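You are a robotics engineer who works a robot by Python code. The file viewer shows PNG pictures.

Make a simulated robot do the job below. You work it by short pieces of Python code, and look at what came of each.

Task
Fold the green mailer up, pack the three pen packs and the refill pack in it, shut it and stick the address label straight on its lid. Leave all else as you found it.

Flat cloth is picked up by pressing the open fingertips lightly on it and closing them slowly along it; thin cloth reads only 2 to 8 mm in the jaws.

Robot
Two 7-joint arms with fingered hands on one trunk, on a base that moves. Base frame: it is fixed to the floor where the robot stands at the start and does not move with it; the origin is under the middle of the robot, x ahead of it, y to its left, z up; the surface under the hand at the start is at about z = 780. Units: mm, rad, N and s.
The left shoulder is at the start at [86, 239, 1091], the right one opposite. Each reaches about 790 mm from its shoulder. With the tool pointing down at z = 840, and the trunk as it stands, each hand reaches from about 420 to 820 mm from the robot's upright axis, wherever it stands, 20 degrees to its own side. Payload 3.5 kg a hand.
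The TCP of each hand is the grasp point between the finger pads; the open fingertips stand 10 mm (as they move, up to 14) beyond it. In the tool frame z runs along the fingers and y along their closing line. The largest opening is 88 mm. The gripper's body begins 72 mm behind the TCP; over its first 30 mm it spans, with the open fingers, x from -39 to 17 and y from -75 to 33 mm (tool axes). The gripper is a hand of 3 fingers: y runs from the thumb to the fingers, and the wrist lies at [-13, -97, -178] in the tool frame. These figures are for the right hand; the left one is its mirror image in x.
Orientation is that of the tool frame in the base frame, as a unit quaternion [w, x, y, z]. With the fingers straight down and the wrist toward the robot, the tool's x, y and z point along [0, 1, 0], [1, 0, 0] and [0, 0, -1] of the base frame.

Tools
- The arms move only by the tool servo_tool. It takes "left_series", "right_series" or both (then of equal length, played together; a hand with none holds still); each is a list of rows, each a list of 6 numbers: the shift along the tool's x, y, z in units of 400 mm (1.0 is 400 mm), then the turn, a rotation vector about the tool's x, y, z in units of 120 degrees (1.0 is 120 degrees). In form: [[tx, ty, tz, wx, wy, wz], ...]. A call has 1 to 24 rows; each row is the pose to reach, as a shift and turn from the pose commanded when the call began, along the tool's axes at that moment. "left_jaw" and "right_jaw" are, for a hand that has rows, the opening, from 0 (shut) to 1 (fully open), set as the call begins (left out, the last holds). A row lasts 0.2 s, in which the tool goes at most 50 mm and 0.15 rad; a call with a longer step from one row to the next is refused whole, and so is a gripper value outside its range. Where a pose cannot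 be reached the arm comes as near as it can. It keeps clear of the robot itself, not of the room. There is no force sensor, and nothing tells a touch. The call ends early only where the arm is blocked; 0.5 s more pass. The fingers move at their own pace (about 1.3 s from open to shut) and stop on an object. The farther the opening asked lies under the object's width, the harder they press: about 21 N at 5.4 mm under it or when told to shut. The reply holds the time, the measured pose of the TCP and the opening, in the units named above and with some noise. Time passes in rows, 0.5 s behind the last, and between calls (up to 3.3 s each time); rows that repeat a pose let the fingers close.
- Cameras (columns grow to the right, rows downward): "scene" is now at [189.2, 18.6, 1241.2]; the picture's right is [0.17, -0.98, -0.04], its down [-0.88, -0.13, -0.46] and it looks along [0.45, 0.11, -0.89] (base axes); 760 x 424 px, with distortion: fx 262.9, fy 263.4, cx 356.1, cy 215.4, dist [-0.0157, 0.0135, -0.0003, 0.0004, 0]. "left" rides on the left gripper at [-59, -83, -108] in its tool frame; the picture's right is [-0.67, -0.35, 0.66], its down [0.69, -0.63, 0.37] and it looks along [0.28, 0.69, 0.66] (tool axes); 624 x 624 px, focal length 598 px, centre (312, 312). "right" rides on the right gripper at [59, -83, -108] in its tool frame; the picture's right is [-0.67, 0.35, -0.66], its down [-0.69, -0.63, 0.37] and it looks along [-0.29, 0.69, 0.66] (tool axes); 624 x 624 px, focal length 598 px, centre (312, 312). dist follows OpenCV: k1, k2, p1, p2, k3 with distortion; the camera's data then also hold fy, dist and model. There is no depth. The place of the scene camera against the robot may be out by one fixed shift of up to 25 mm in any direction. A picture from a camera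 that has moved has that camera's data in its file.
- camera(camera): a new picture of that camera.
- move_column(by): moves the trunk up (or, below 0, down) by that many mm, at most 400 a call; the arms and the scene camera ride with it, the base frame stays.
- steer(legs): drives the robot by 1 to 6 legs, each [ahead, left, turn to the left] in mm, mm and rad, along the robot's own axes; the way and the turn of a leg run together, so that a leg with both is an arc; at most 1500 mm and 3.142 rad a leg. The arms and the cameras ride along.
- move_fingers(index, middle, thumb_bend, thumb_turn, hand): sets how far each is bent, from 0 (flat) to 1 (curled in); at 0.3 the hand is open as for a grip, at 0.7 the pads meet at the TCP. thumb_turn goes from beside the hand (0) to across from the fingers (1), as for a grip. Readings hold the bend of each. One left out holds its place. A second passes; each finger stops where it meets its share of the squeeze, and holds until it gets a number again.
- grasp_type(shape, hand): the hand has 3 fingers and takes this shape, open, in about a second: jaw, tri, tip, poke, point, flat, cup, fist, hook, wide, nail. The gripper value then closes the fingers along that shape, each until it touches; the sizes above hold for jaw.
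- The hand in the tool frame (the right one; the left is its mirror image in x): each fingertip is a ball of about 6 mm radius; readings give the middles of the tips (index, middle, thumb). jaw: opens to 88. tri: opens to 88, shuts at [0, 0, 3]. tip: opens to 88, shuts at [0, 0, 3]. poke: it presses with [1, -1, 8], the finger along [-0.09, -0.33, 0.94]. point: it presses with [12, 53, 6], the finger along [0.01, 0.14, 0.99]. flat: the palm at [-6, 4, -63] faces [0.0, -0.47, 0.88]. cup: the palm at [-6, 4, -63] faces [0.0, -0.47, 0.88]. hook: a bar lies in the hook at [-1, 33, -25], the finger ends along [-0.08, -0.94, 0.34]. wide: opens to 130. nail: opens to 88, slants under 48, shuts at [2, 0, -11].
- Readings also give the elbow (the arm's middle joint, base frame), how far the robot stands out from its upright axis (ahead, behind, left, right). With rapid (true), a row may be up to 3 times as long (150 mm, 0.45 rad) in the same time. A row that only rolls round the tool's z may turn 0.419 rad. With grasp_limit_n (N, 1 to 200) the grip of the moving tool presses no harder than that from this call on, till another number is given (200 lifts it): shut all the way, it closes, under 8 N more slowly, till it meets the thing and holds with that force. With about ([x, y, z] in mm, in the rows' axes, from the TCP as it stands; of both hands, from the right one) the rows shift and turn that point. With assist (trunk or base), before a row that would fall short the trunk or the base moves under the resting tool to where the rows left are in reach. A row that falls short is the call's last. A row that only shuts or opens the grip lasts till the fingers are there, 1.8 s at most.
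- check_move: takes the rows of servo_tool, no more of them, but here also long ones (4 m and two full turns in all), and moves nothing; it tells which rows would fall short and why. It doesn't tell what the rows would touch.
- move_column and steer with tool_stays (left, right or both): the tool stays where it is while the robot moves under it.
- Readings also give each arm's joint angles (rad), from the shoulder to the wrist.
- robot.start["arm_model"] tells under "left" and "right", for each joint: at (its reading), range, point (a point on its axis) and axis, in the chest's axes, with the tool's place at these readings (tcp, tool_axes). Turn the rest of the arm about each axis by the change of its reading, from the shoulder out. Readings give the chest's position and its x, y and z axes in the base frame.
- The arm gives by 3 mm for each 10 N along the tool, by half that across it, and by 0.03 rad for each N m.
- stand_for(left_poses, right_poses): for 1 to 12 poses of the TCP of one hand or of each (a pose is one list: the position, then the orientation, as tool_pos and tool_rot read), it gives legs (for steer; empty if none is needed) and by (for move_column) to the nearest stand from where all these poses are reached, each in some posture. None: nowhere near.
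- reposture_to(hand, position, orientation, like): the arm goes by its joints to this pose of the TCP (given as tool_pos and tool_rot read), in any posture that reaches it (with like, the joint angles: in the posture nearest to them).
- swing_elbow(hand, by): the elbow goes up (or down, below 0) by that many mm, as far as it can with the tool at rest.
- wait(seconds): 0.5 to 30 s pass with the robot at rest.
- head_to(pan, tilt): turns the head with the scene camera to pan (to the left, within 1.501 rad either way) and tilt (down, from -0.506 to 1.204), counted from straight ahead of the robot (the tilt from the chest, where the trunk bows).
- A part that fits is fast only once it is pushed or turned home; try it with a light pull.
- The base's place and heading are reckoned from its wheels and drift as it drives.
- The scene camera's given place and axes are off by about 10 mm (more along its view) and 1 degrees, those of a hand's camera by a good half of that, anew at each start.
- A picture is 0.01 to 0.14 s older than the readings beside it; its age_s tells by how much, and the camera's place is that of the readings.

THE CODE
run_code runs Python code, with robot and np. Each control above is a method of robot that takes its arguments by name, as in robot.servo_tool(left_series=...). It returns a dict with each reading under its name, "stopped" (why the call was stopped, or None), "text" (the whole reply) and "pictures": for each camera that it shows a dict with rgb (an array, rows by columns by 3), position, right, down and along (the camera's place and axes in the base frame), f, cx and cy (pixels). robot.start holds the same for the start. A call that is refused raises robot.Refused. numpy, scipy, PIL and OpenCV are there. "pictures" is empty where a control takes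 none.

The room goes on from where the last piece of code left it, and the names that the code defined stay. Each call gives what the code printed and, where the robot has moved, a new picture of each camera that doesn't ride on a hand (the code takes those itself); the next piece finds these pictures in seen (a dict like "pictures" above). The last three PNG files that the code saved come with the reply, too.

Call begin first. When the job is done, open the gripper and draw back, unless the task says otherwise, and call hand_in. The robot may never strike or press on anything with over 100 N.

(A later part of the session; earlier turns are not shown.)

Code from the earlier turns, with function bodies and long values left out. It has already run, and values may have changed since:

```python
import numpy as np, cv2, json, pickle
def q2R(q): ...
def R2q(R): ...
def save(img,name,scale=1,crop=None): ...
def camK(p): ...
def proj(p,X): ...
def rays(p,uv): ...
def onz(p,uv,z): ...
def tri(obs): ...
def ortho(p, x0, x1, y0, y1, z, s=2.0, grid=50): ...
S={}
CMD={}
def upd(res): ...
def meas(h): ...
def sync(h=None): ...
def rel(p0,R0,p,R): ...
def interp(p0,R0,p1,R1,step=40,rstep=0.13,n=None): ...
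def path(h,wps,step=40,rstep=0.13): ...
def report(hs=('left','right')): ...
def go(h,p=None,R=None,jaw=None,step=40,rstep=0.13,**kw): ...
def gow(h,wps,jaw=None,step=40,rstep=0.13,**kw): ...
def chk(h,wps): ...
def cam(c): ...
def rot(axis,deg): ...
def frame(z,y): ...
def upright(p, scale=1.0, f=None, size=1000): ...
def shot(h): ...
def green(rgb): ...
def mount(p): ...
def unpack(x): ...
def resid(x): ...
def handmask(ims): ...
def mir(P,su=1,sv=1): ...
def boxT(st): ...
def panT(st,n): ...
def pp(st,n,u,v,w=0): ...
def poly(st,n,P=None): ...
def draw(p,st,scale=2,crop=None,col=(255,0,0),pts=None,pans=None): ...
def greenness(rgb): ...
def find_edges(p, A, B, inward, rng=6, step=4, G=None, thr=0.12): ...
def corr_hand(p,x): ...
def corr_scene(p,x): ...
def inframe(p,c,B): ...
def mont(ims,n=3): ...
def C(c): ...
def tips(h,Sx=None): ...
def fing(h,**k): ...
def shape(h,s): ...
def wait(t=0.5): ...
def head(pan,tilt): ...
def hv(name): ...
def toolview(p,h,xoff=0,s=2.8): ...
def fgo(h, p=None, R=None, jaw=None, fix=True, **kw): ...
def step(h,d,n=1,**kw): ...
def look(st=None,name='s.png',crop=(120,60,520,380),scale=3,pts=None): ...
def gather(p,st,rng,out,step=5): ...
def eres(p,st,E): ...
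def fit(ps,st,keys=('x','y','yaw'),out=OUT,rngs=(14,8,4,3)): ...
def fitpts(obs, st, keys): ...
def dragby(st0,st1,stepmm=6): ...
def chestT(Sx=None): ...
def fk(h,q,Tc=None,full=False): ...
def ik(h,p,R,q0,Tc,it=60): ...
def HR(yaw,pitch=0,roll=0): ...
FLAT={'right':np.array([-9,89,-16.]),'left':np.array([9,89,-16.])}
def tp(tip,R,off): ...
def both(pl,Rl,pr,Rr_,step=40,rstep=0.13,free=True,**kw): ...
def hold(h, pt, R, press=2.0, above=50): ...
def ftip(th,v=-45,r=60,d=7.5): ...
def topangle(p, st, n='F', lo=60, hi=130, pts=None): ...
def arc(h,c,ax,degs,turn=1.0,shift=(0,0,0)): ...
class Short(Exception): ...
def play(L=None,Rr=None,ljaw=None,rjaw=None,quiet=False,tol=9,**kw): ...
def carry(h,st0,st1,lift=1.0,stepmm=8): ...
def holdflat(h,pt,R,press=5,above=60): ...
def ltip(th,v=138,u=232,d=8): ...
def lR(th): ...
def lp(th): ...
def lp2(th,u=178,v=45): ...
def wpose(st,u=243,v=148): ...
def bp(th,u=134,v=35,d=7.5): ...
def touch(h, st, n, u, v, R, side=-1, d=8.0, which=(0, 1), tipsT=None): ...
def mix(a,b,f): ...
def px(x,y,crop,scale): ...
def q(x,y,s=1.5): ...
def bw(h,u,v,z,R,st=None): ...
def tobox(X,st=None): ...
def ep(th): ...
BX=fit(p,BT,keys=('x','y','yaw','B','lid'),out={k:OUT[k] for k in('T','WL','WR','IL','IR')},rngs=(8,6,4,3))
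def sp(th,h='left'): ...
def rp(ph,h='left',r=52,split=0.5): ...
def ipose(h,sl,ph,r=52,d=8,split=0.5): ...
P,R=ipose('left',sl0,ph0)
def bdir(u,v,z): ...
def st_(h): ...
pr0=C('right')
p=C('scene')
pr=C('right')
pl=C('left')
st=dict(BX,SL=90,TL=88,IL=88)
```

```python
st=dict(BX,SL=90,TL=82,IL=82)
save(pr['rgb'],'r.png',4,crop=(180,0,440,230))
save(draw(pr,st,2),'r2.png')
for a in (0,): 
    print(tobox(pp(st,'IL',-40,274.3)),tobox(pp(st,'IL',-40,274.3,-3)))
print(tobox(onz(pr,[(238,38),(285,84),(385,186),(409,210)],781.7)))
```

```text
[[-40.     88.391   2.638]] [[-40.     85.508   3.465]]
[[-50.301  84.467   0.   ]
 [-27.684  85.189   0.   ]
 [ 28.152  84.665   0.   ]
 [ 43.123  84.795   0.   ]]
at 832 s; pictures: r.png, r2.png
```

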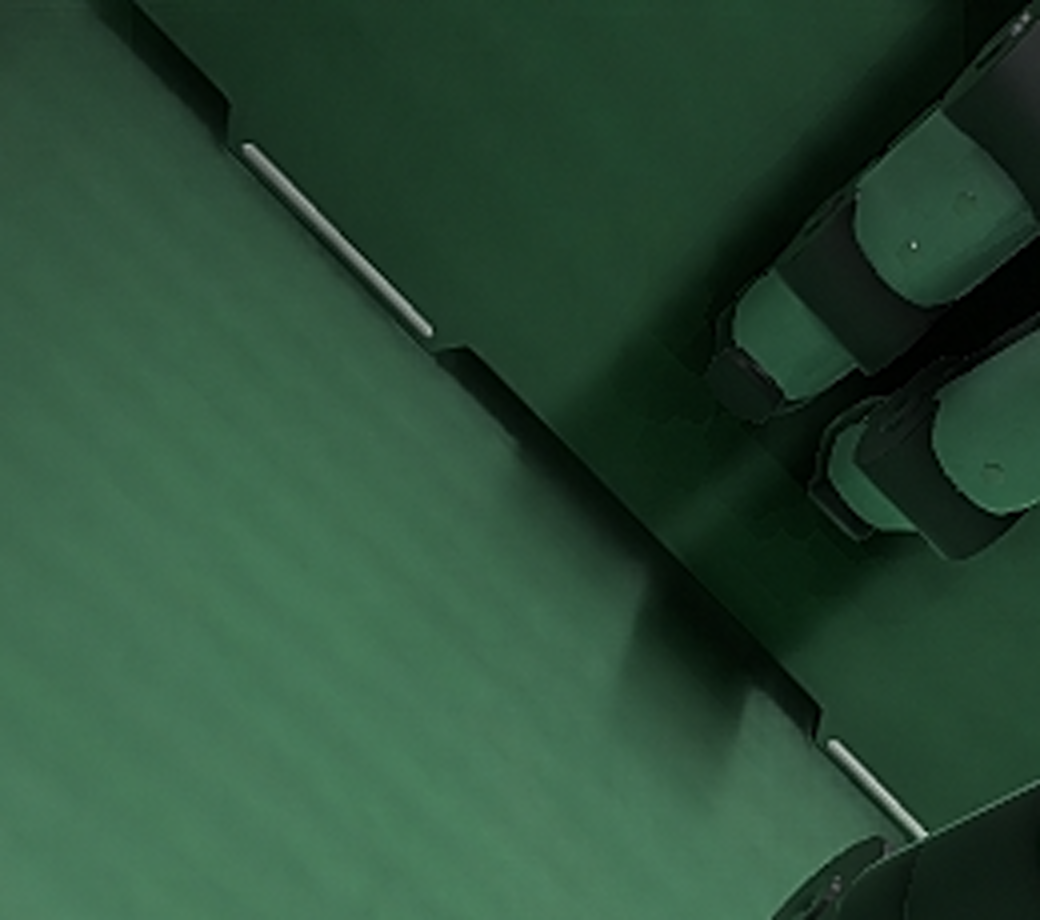

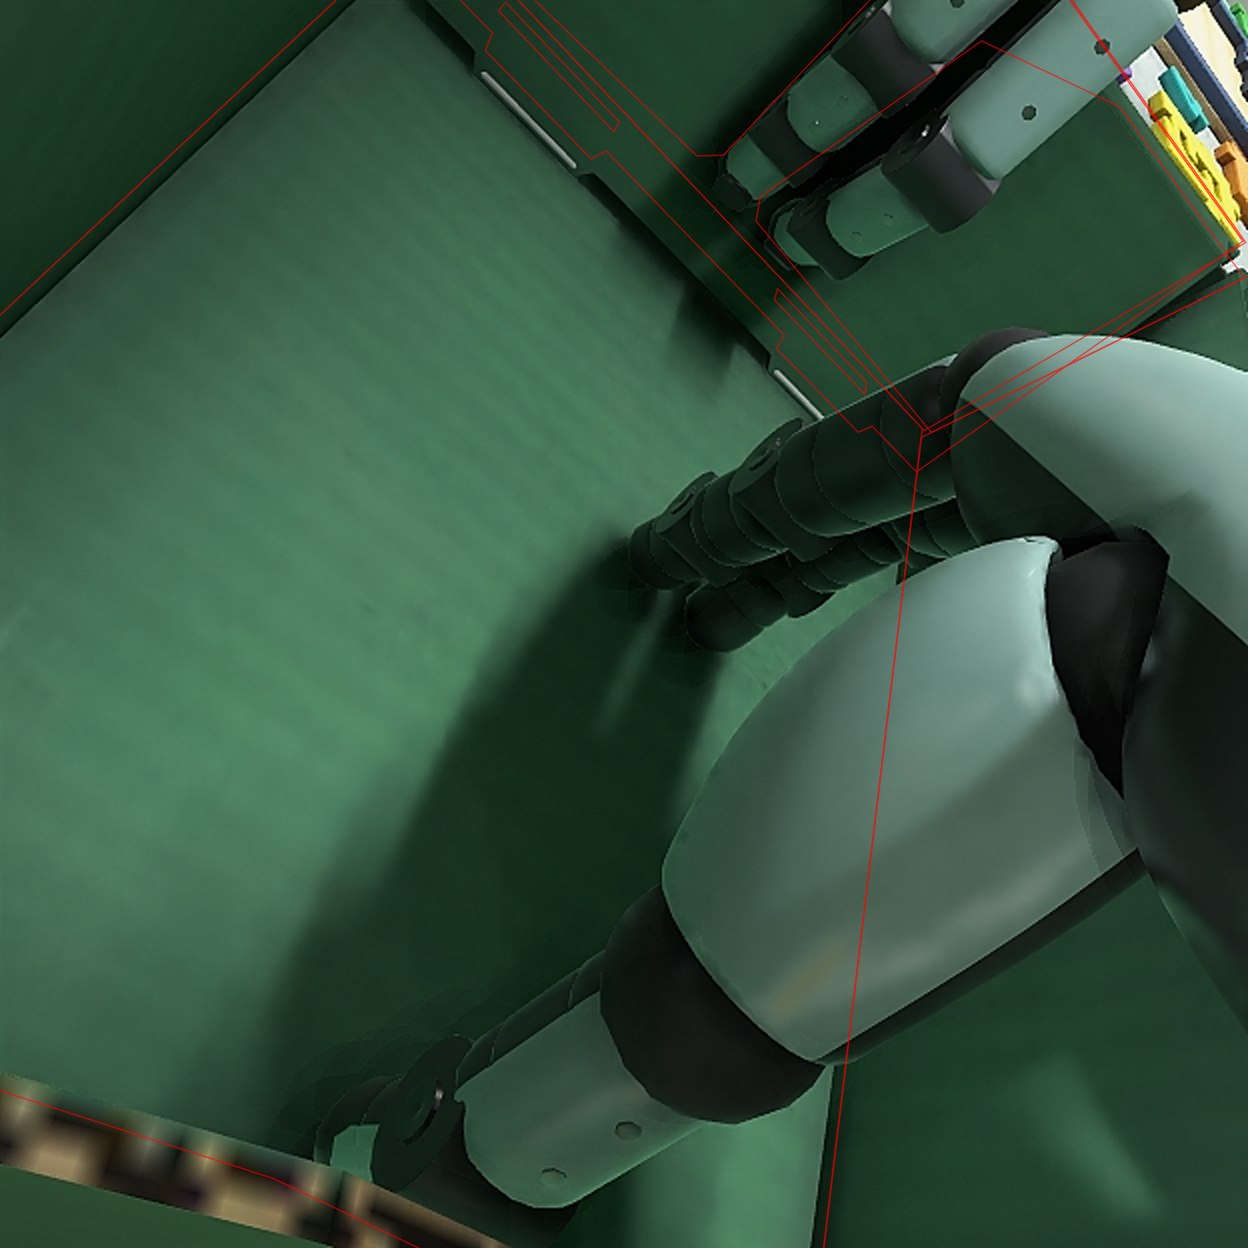

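```python
ims=[]
for TL in (90,115):
    st=dict(BX,SL=90,TL=TL,IL=161-TL)
    ims.append(draw(pl,st,4,crop=(380,10,560,190),pans=['SL','TL','IL']))
save(mont(ims,2),'l.png')
save(mont([cv2.resize(pl['rgb'][20:130,420:530],None,fx=7,fy=7,interpolation=cv2.INTER_CUBIC),cv2.resize(pr['rgb'][70:180,514:624],None,fx=7,fy=7,interpolation=cv2.INTER_CUBIC)],2),'r.png')
```

```text
at 832 s; pictures: l.png, r.png
```

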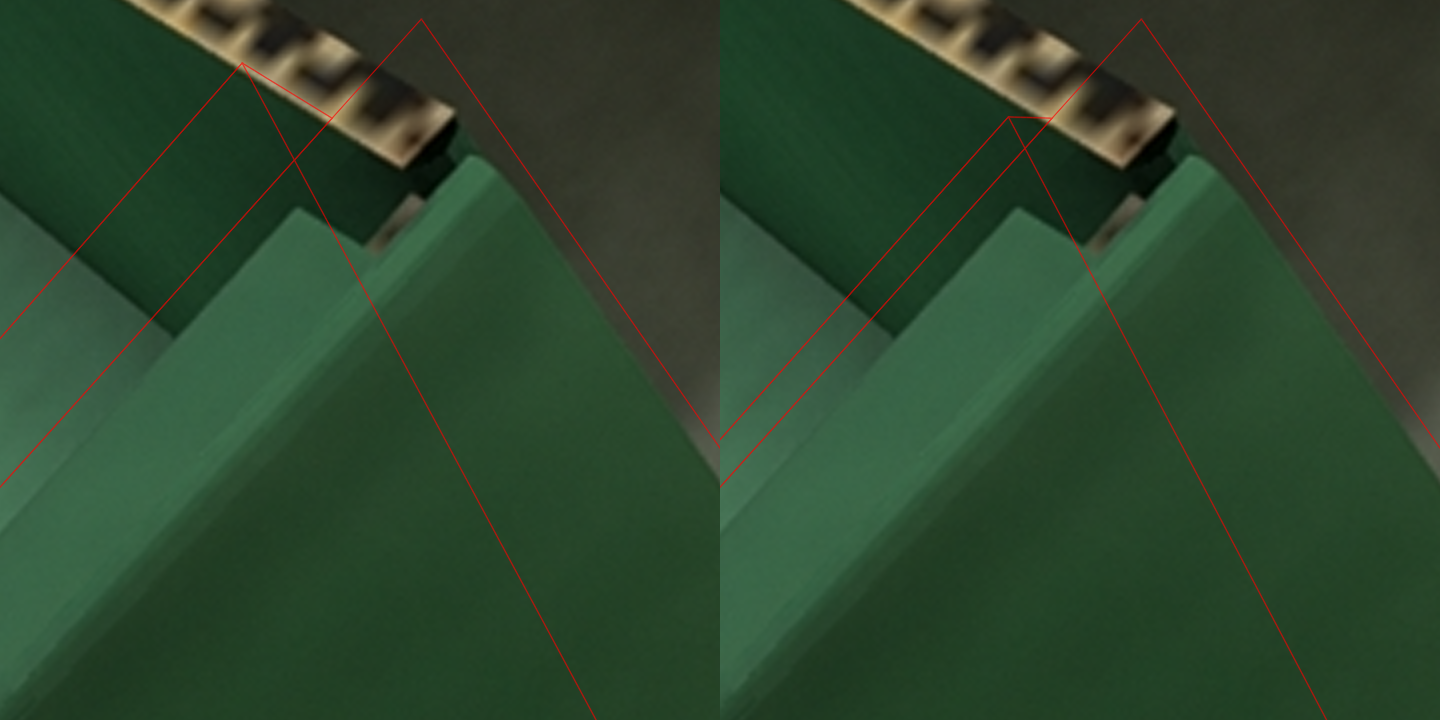

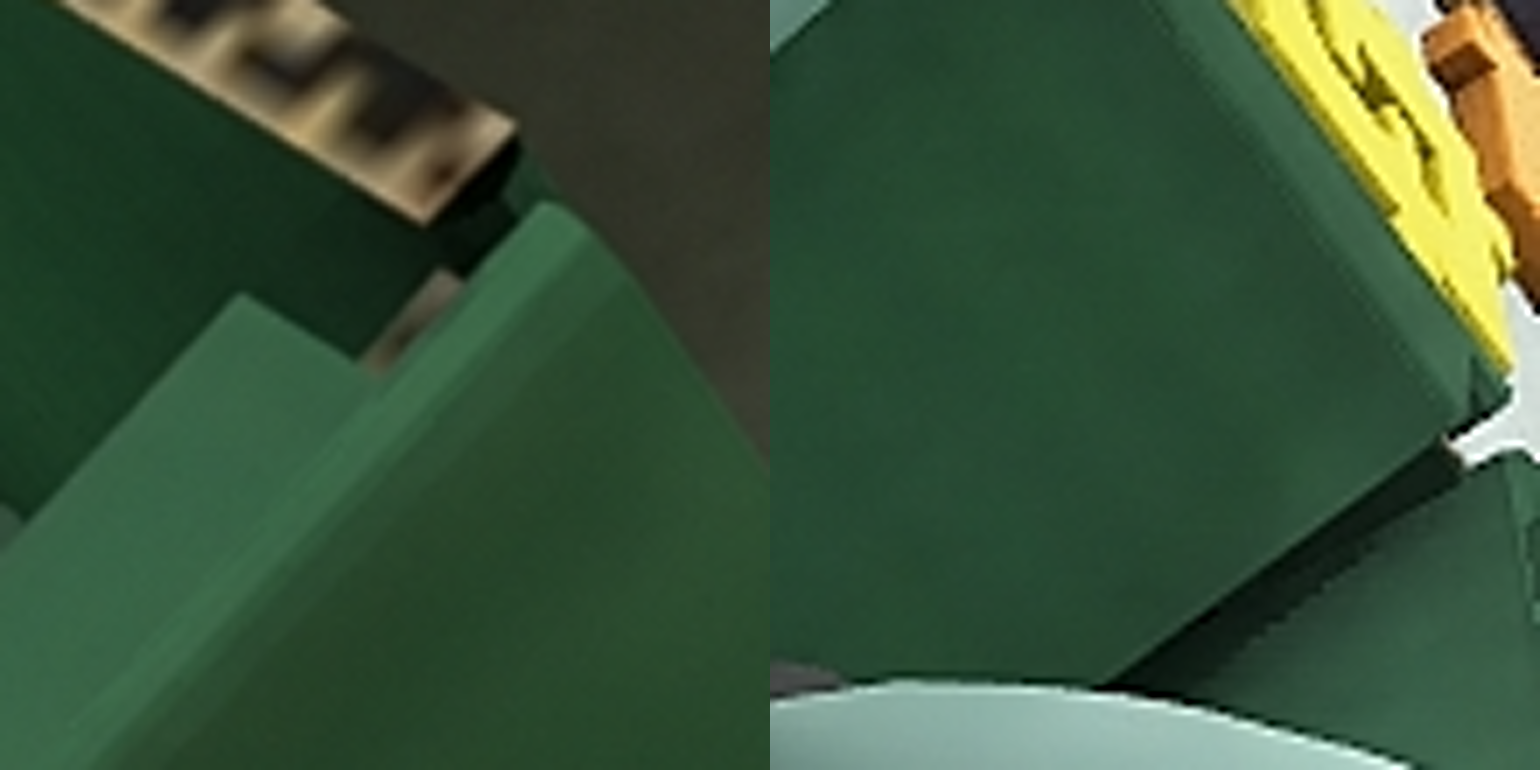

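```python
step('left',bdir(0,0,4),n=2); st_('left')
fing('left',index=0.74,middle=0.74,thumb_bend=0.66); st_('left')
c=tips('left')[2]+(CMD['left'][0]-meas('left')[0])
ux=bdir(1,0,0)
play(L=arc('left',c,ux,[-2,-4,-6,-8]),quiet=True); st_('left')
p=C('scene'); pr=C('right'); pl=C('left')
st=dict(BX,SL=90,TL=88,IL=88)
save(draw(p,st,3,crop=(120,60,520,380)),'s.png')
save(mont([pl['rgb'],pr['rgb']],2),'r.png',1.2)
```

```text
left tcp [[  1.  108.6  31.7]] err [3.  0.1 1.6] tips [[-5.4, 90.9, 27.2], [9.9, 91.1, 26.2], [1.0, 124.2, 29.6]] [0.57, 0.57, 0.6, 1.0]
left tcp [[  0.4 108.4  33.1]] err [ 2.4 -0.2  3. ] tips [[-5.4, 91.9, 25.8], [9.8, 89.4, 26.7], [1.4, 123.4, 29.1]] [0.57, 0.57, 0.67, 1.0]
left tcp [[  0.6 110.4  32.8]] err [2.5 1.1 0.7] tips [[-5.1, 93.0, 27.9], [10.3, 91.5, 28.1], [1.6, 123.8, 26.3]] [0.57, 0.57, 0.68, 1.0]
at 837 s; pictures: scene, s.png, r.png
```

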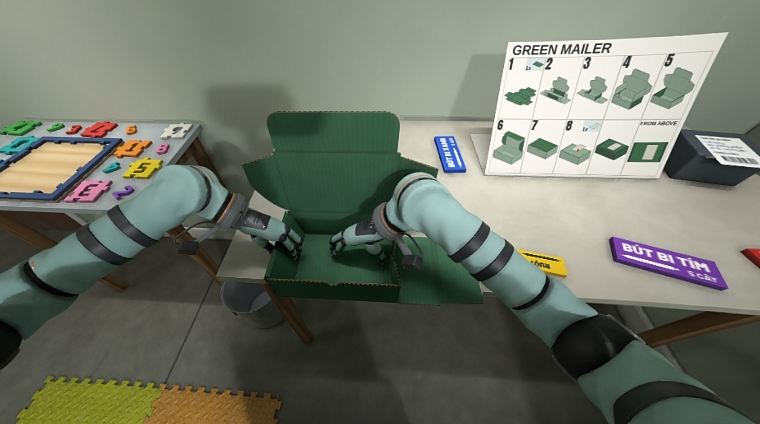

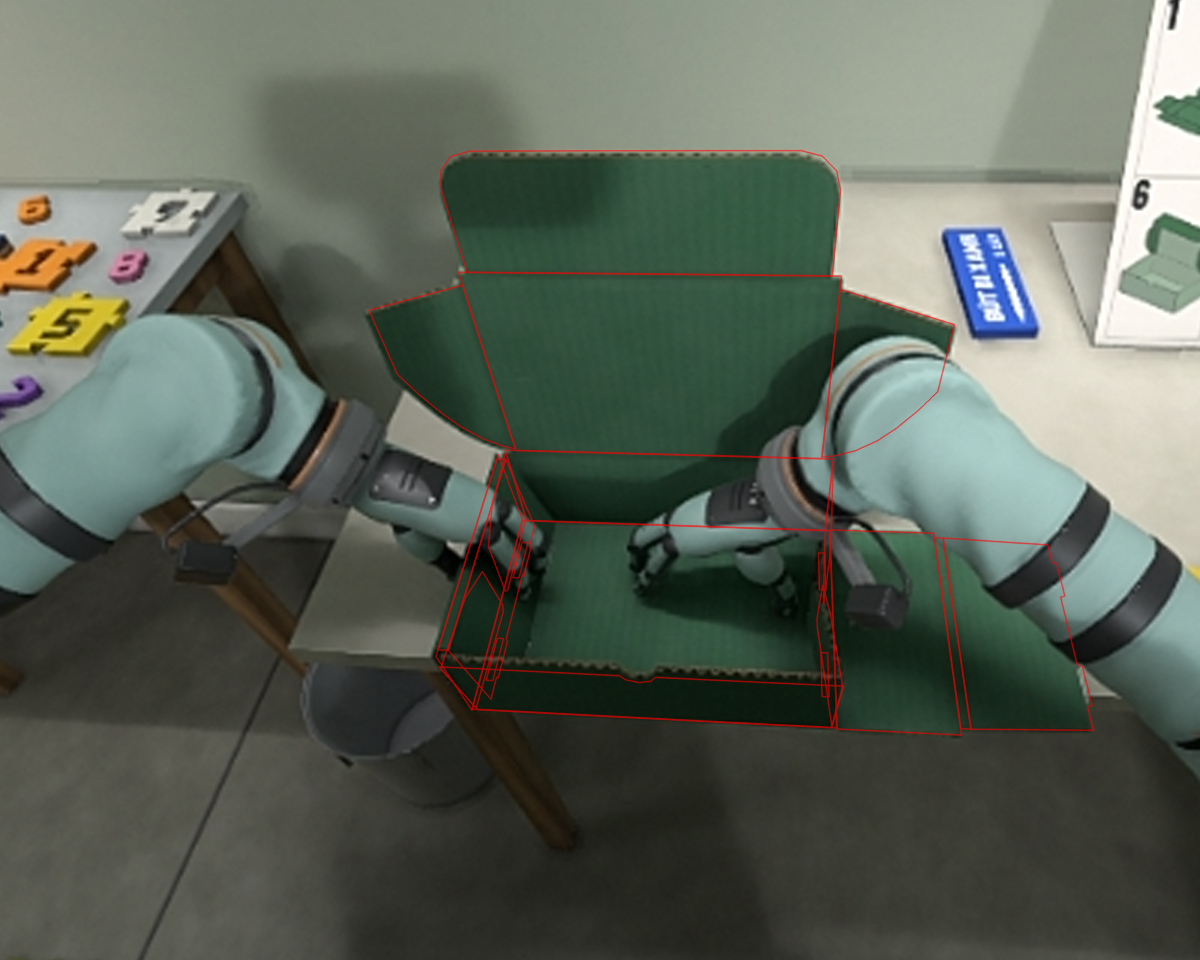

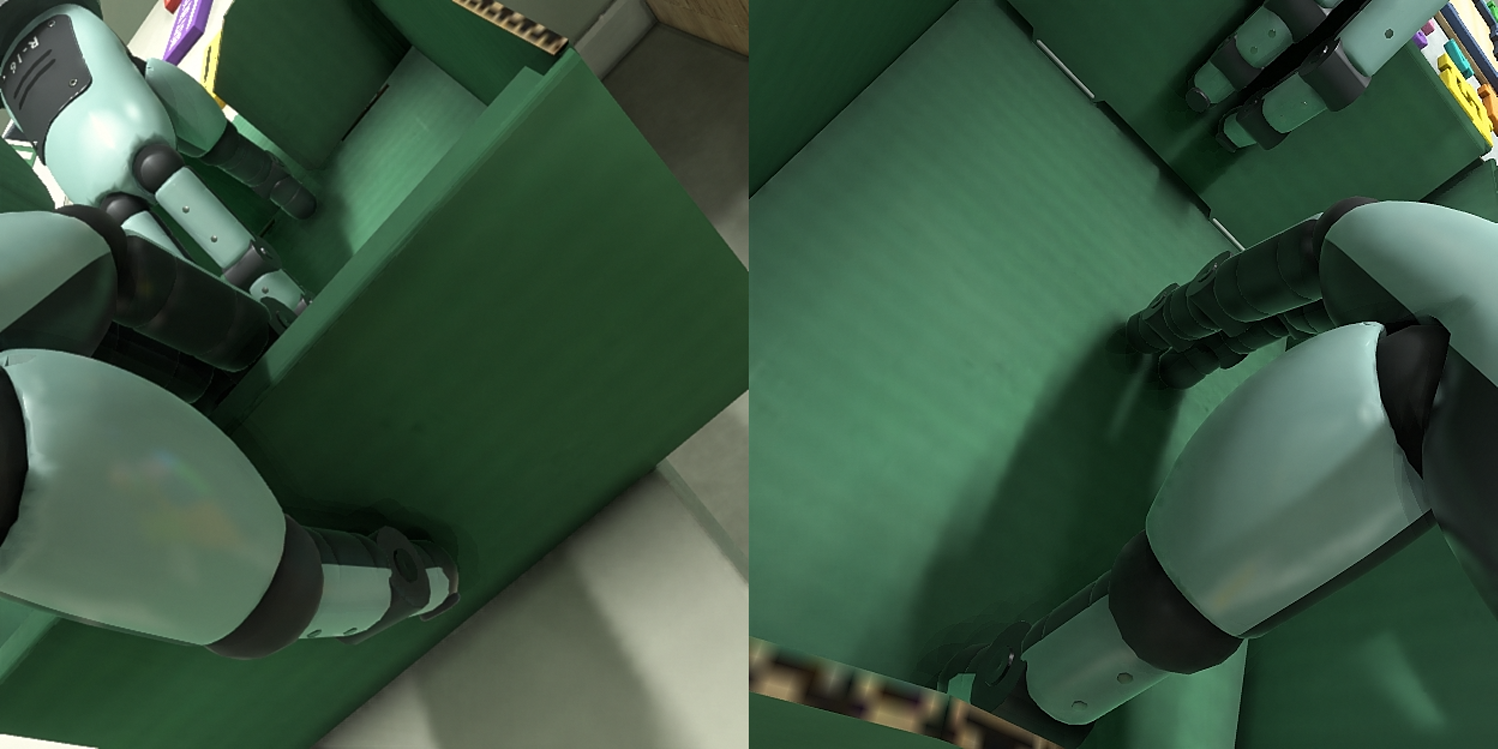

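```python
r=step('left',[0,0,0],n=6,ljaw=0.0,grasp_limit_n=200); st_('left'); print(r['text'][:600])
pr=C('right'); pl=C('left')
save(mont([pl['rgb'],pr['rgb']],2),'r.png',1.2)
```

```text
left tcp [[  1.3 112.4  32.6]] err [3.2 3.2 0.5] tips [[-8.2, 103.5, 31.2], [10.7, 102.8, 31.6], [0.8, 120.2, 27.7]] [0.67, 0.67, 0.69, 1.0]
time: 841.4
left_tool_pos: [286.3, 602.6, 814.3]
left_tool_rot: [0.069, 0.997, 0.023, 0.002]
left_finger_gap: 2.6
left_shape: jaw
left_bend: [0.67, 0.67, 0.69, 1.0]
left_fingertips: [[-9.6, 8.6, 2.6], [9.3, 9.4, 2.3], [-0.5, -8.4, 3.8]]
left_joint angles: [0.74, 1.075, -0.48, 1.829, 2.171, -1.405, -0.531]
left_elbow: [26.2, 877.4, 956.1]
right_tool_pos: [303.9, 456.1, 792.1]
right_tool_rot: [0.001, 0.051, 0.999, 0.012]
right_finger_gap: 76.3
right_shape: jaw
right_bend: [0.3, 0.31, 0.38, 0.98]
right_fingertips: [[4.7, 50.4, 1.5], [-9.2, 48.8, 3.7], [0.6, -46.5, 0.8]]
right_joint angles: [1.026
at 842 s; pictures: scene, r.png
```

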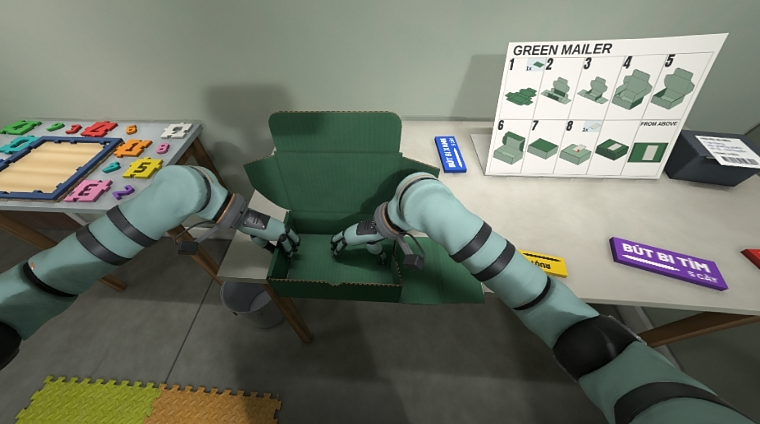

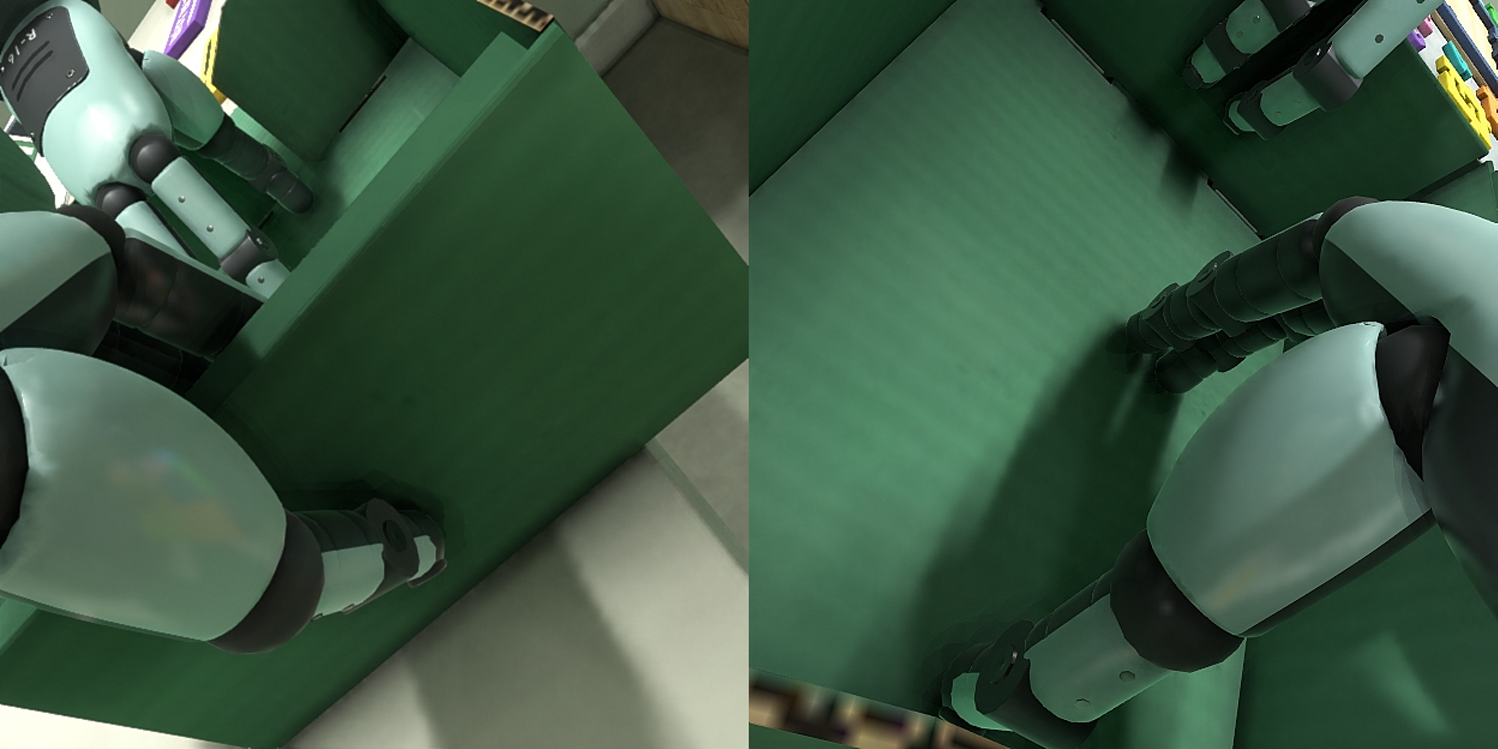

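```python
wait(3)
step('left',[0,0,0],n=4,ljaw=0.55); st_('left')
pr0=C('right')
step('left',[0,0,90],n=4); st_('left')
pr=C('right'); pl=C('left'); p=C('scene')
save(mont([pl['rgb'],pr['rgb']],2),'r.png',1.2)
st=dict(BX,SL=90,TL=90,IL=90)
save(draw(p,st,3,crop=(120,60,520,380)),'s.png')
save(pr['rgb'],'r2.png',3,crop=(200,0,624,260))
```

```text
left tcp [[  0.9 112.   33. ]] err [2.8 2.8 0.9] tips [[-4.2, 81.7, 34.4], [10.1, 82.3, 34.1], [2.0, 142.0, 26.5]] [0.48, 0.48, 0.5, 1.0]
left tcp [[  1.2 110.5 123.9]] err [3.1 1.3 1.8] tips [[-4.0, 80.2, 125.2], [10.3, 80.8, 124.9], [2.3, 140.6, 117.6]] [0.48, 0.48, 0.5, 1.0]
at 851 s; pictures: scene, r.png, s.png, r2.png
```

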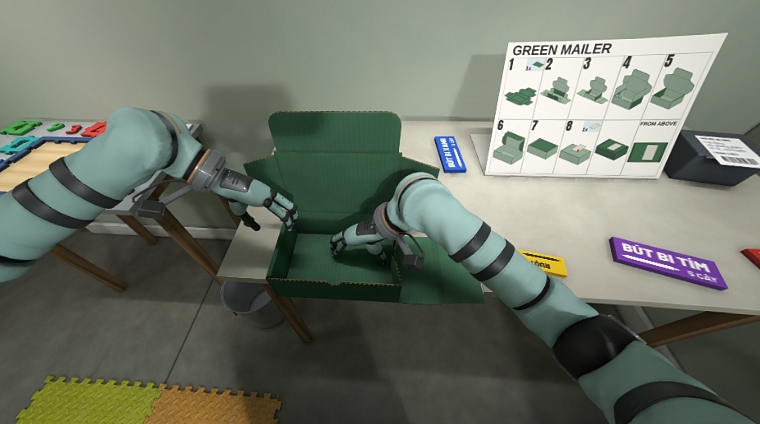

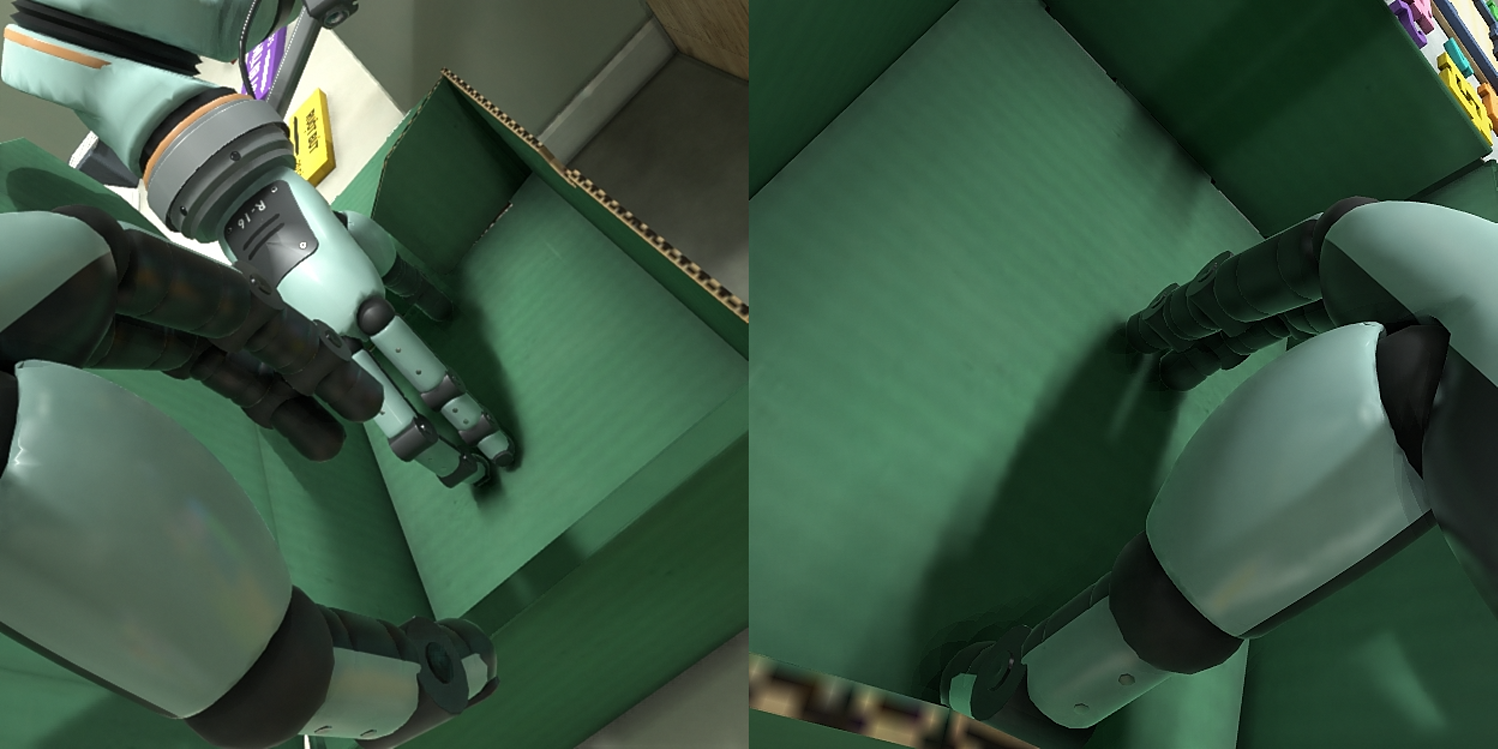

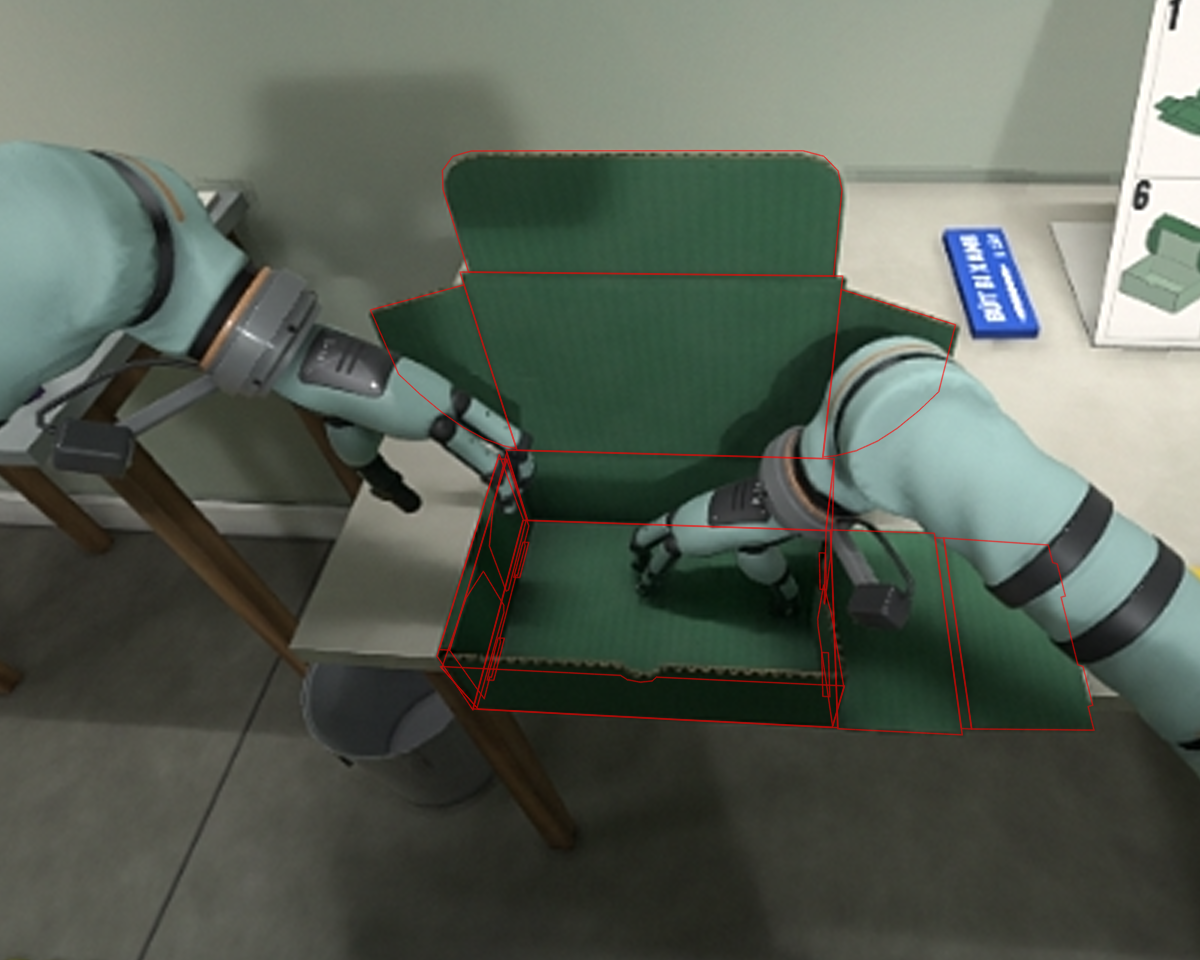

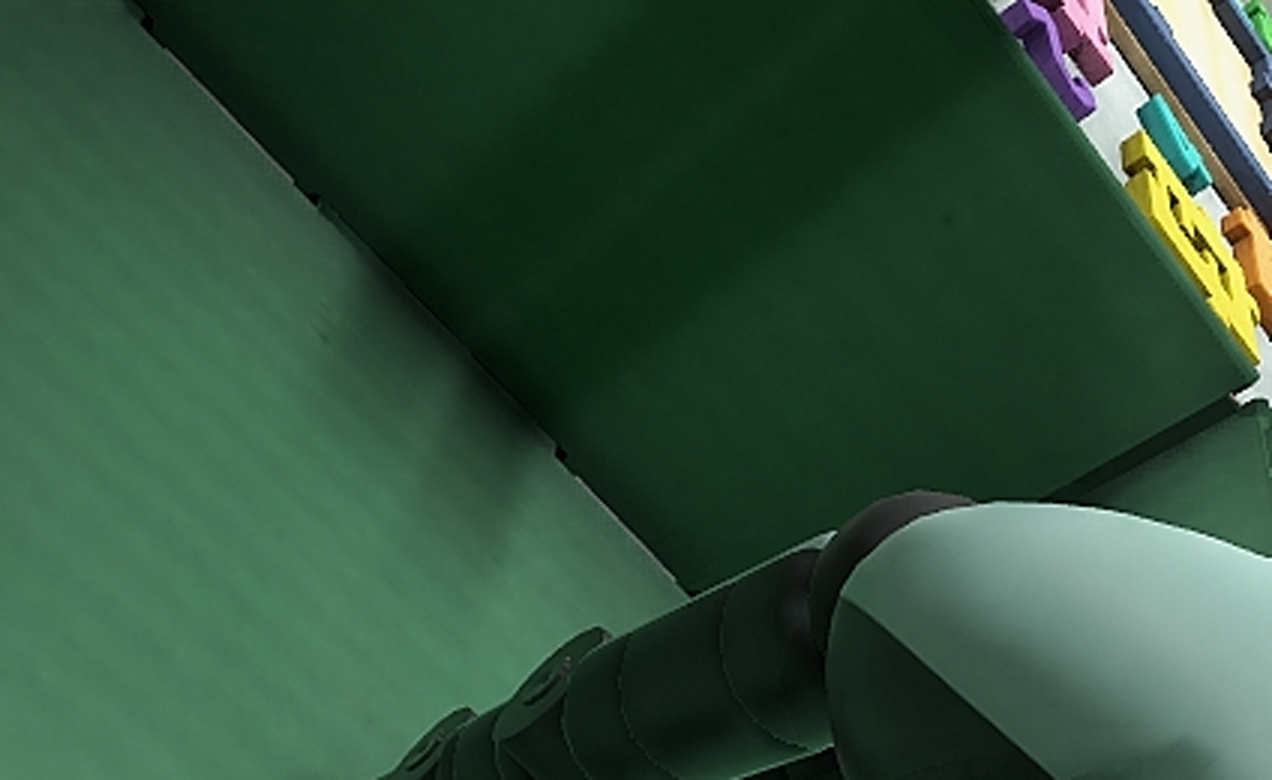

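```python
step('right',[0,0,110],n=5)
BX.update(SL=90,TL=90,IL=90,FL=90,BL=90)
fgo('right',CMD['right'][0]+np.array([-20,-170,20]),HR(70,5),fix=False)
p=C('scene')
OUT2={'T':range(0,9),'WL':range(3,8),'WR':range(3,8),'IR':[0,5,10],'SR':[0,2]}
BX=fit(p,BX,('x','y','yaw','B','lid'),OUT2,(6,4,3)); print(topangle(p,BX))
save(draw(p,BX,3,crop=(120,60,520,380)),'s.png')
print(S['left_elbow'],S['right_elbow'])
```

```text
right pos [279.8 285.2 915.5] err [-1.3 -0.5 -1.2] rerr [ 0.007  0.002 -0.001] gap 86.4 t 856.0
fit {'x': 290.0, 'y': 490.0, 'yaw': 2.2, 'B': 86.1, 'lid': 4.1} n 187 med 0.19
(np.float32(37.62088), np.float64(89.5))
[41.8, 889.0, 1012.1] [70.9, -26.1, 944.5]
at 856 s; pictures: scene, s.png
```

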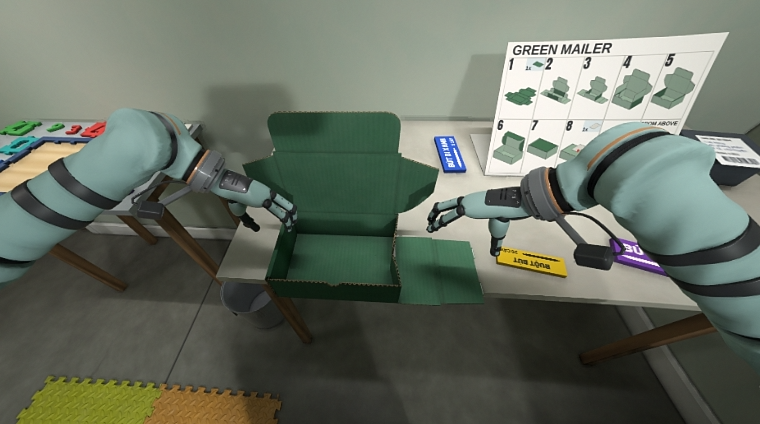

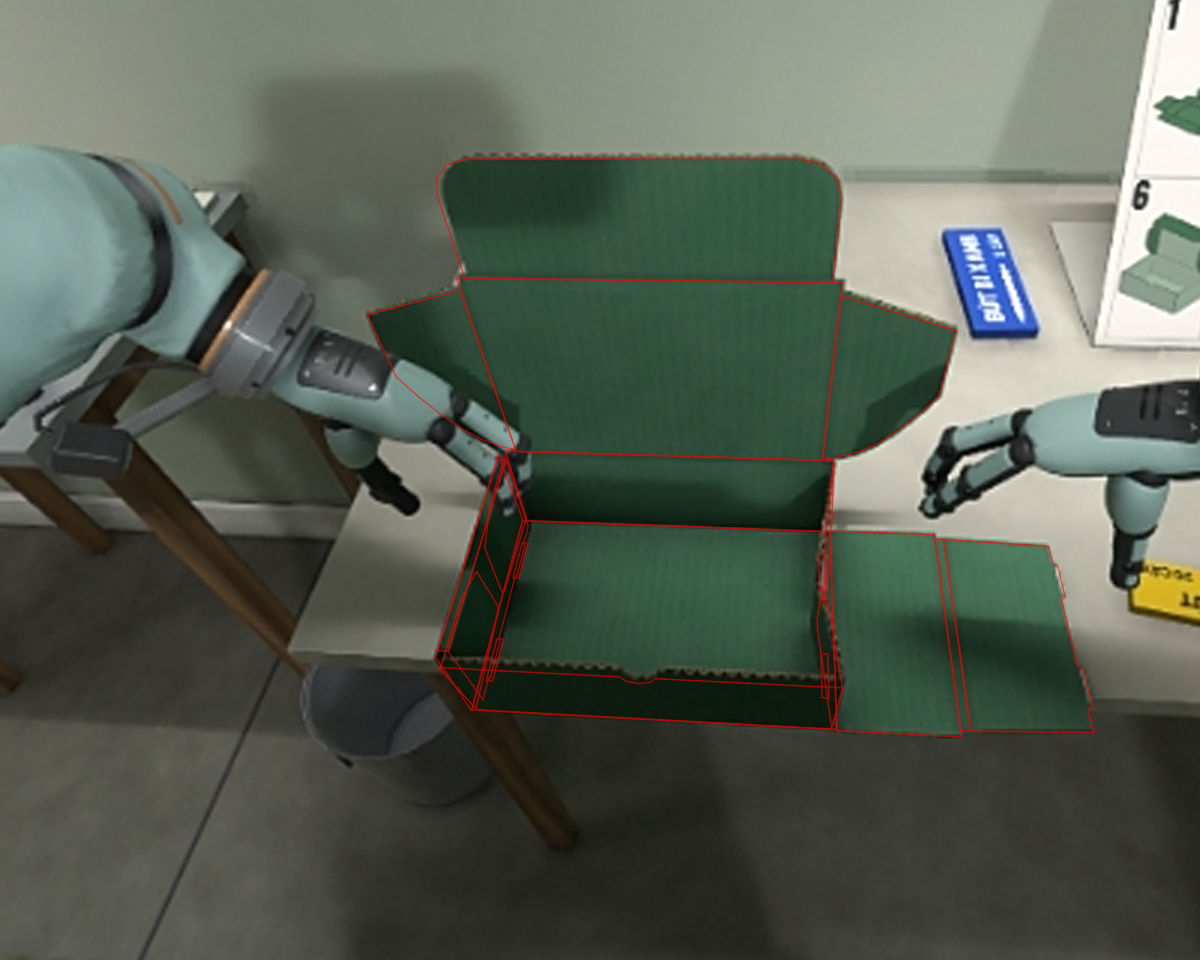

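```python
BX['F']=89.5
RL=HR(BX['yaw']-82)
fgo('left',pp(BX,'base',10,32,125),RL,jaw=0.6,fix=False)
hold('left',pp(BX,'base',10,32),RL,press=5,above=110); st_('left')
shape('right','flat'); sync('right')
P,R=sp(0,'right'); print(P,tobox(P+R@FLAT['right']))
chk('right',[(P+np.array([-60,-30,110]),R),(P+np.array([-45,-30,-12]),R),(P+np.array([0,0,-12]),R)]+[sp(t,'right') for t in range(0,91,10)])
BX['SR']=90
chk('right',[sp(90,'right')]+[rp(t,'right') for t in range(0,143,14)])
BX['SR']=0
print(S['right_fingertips'])
look(BX)
```

```text
left pos [297.8 523.4 907.4] err [-1.   1.1  0.7] rerr [ 0.    -0.004  0.002] gap 55.1 t 857.5
left pos [299.1 521.8 890.2] err [ 0.3 -0.5 -1.5] rerr [-0.002 -0.004 -0.002] gap 55.1 t 858.9
left pos [300.4 523.3 799.2] err [1.6 1.  1.5] rerr [0.002 0.004 0.004] gap 55.1 t 860.5
STOPPED: None []
left pos [300.9 521.8 793.5] err [ 2.1 -0.5  9.2] rerr [-0.002  0.004  0.002] gap 50.8 t 861.6
Traceback (most recent call last):
  File "code96", line 4, in <module>
    hold('left',pp(BX,'base',10,32),RL,press=5,above=110); st_('left')
    ~~~~^^^^^^^^^^^^^^^^^^^^^^^^^^^^^^^^^^^^^^^^^^^^^^^^^
  File "code25", line 8, in hold
    step(h,[0,0,pt[2]-tz-press],n=3); report([h])
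    ~~~~^^^^^^^^^^^^^^^^^^^^^^^^^^^^
Short: stopped
at 862 s; pictures: scene
```

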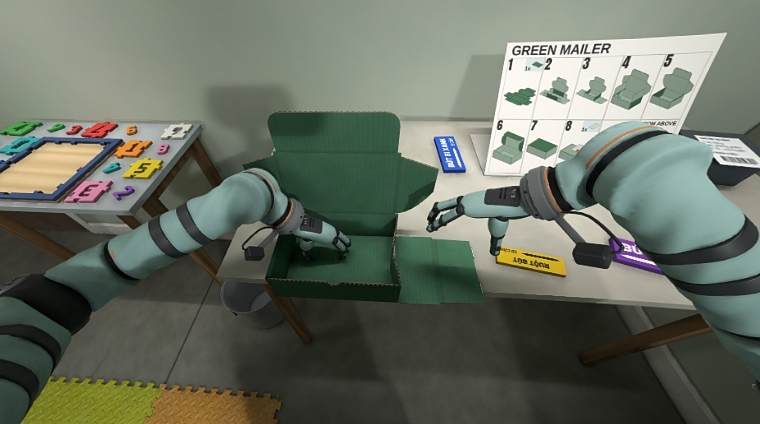

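```python
CMD['left']=(np.array([298.8,522.3,784.3]),RL)
step('left',[0,0,2.5],tol=12); st_('left')
shape('right','flat'); sync('right')
P,R=sp(0,'right'); print(P,tobox(P+R@FLAT['right']))
chk('right',[(P+np.array([-60,-30,110]),R),(P+np.array([-45,-30,-12]),R),(P+np.array([0,0,-12]),R)]+[sp(t,'right') for t in range(0,91,10)])
BX['SR']=90
chk('right',[sp(90,'right')]+[rp(t,'right') for t in range(0,143,14)])
BX['SR']=0
print(S['right_fingertips'])
p=look(BX)
```

```text
left tcp [[12.  31.3 11.7]] err [ 2.  -0.6  6.6] tips [[11.6, 0.0, 8.8], [25.3, 2.8, 8.7], [8.0, 60.3, 10.0]] [0.47, 0.48, 0.49, 1.0]
[182.259 267.384 727.587] [[ -49.814 -179.343   -5.939]]
right hand would fall short: row 1, 2 (row 1: joint 4 at its end (1 is at the shoulder); short by 68.0 mm and 0.227 rad; another posture of the arm reaches the last pose; with assist the robot looks for a place from which the rows are in reach)
right fingertips at the last pose, as now bent (base frame): [[275.0, 359.0, 842.0], [293.0, 367.0, 839.0], [243.0, 321.0, 855.0]]
every row is in reach
right fingertips at the last pose, as now bent (base frame): [[285.0, 420.0, 828.0], [303.0, 424.0, 820.0], [254.0, 399.0, 863.0]]
[[9.2, 78.6, -16.9], [-9.6, 84.9, -11.9], [40.3, 41.6, -36.8]]
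at 863 s; pictures: scene, s.png
```

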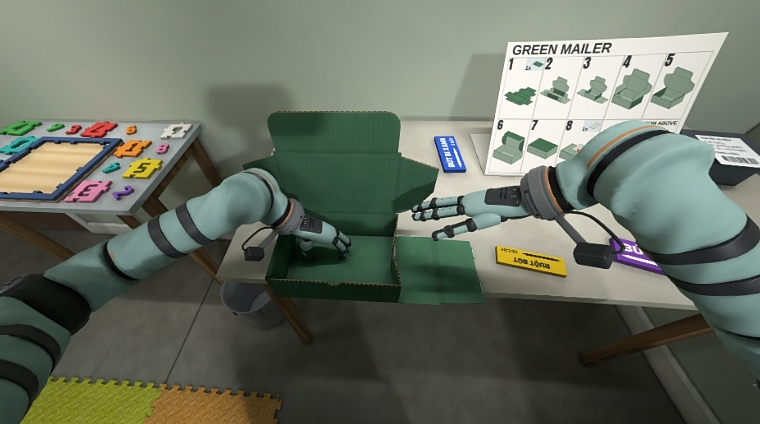

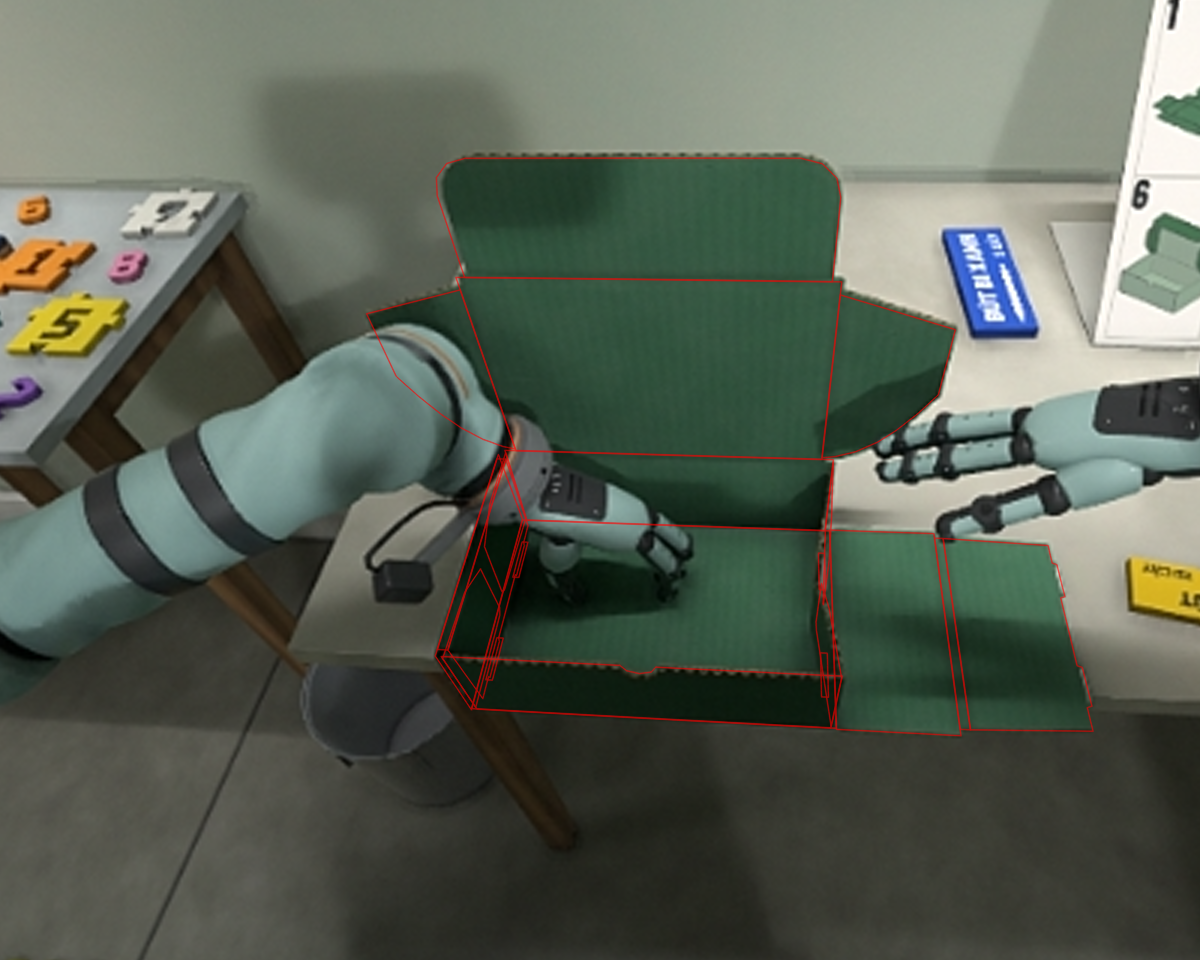

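```python
step('left',[0,0,30],n=2,tol=12)
r=upd(robot.steer(legs=[[-70,0,0]],tool_stays='both')); print(r['stopped'],S['robot x, y, heading']); report(); sync()
p=C('scene')
BX=fit(p,BX,('x','y','yaw','B','lid'),OUT2,(6,4,3))
P,R=sp(0,'right'); print(P,tobox(P+R@FLAT['right']),S['right_fingertips'])
chk('right',[(P+np.array([-30,-60,130]),R),(P+np.array([-50,-40,40]),R),(P+np.array([-45,-30,-12]),R),(P+np.array([0,0,-12]),R)]+[sp(t,'right') for t in range(0,91,10)])
save(draw(p,BX,3,crop=(120,60,520,380)),'s.png')
```

```text
None [-282.2, 407.1, -0.004]
left pos [301.7 521.4 818.8] err [ 2.9 -0.9  2. ] rerr [0.003 0.006 0.01 ] gap 51.8 t 866.7
right pos [280.5 284.6 916.2] err [ 0.1  1.6 -0.1] rerr [-0.002  0.    -0.   ] gap 80.9 t 866.7
fit {'x': 290.7, 'y': 490.1, 'yaw': 1.8, 'B': 81.4, 'lid': 10.6} n 167 med 0.25
[180.901 266.905 723.89 ] [[ -50.336 -180.676   -9.635]] [[10.0, 80.3, -20.2], [-8.9, 88.9, -16.2], [34.3, 48.4, -39.9]]
every row is in reach
right fingertips at the last pose, as now bent (base frame): [[276.0, 356.0, 843.0], [296.0, 366.0, 840.0], [252.0, 321.0, 855.0]]
at 867 s; pictures: scene, s.png
```

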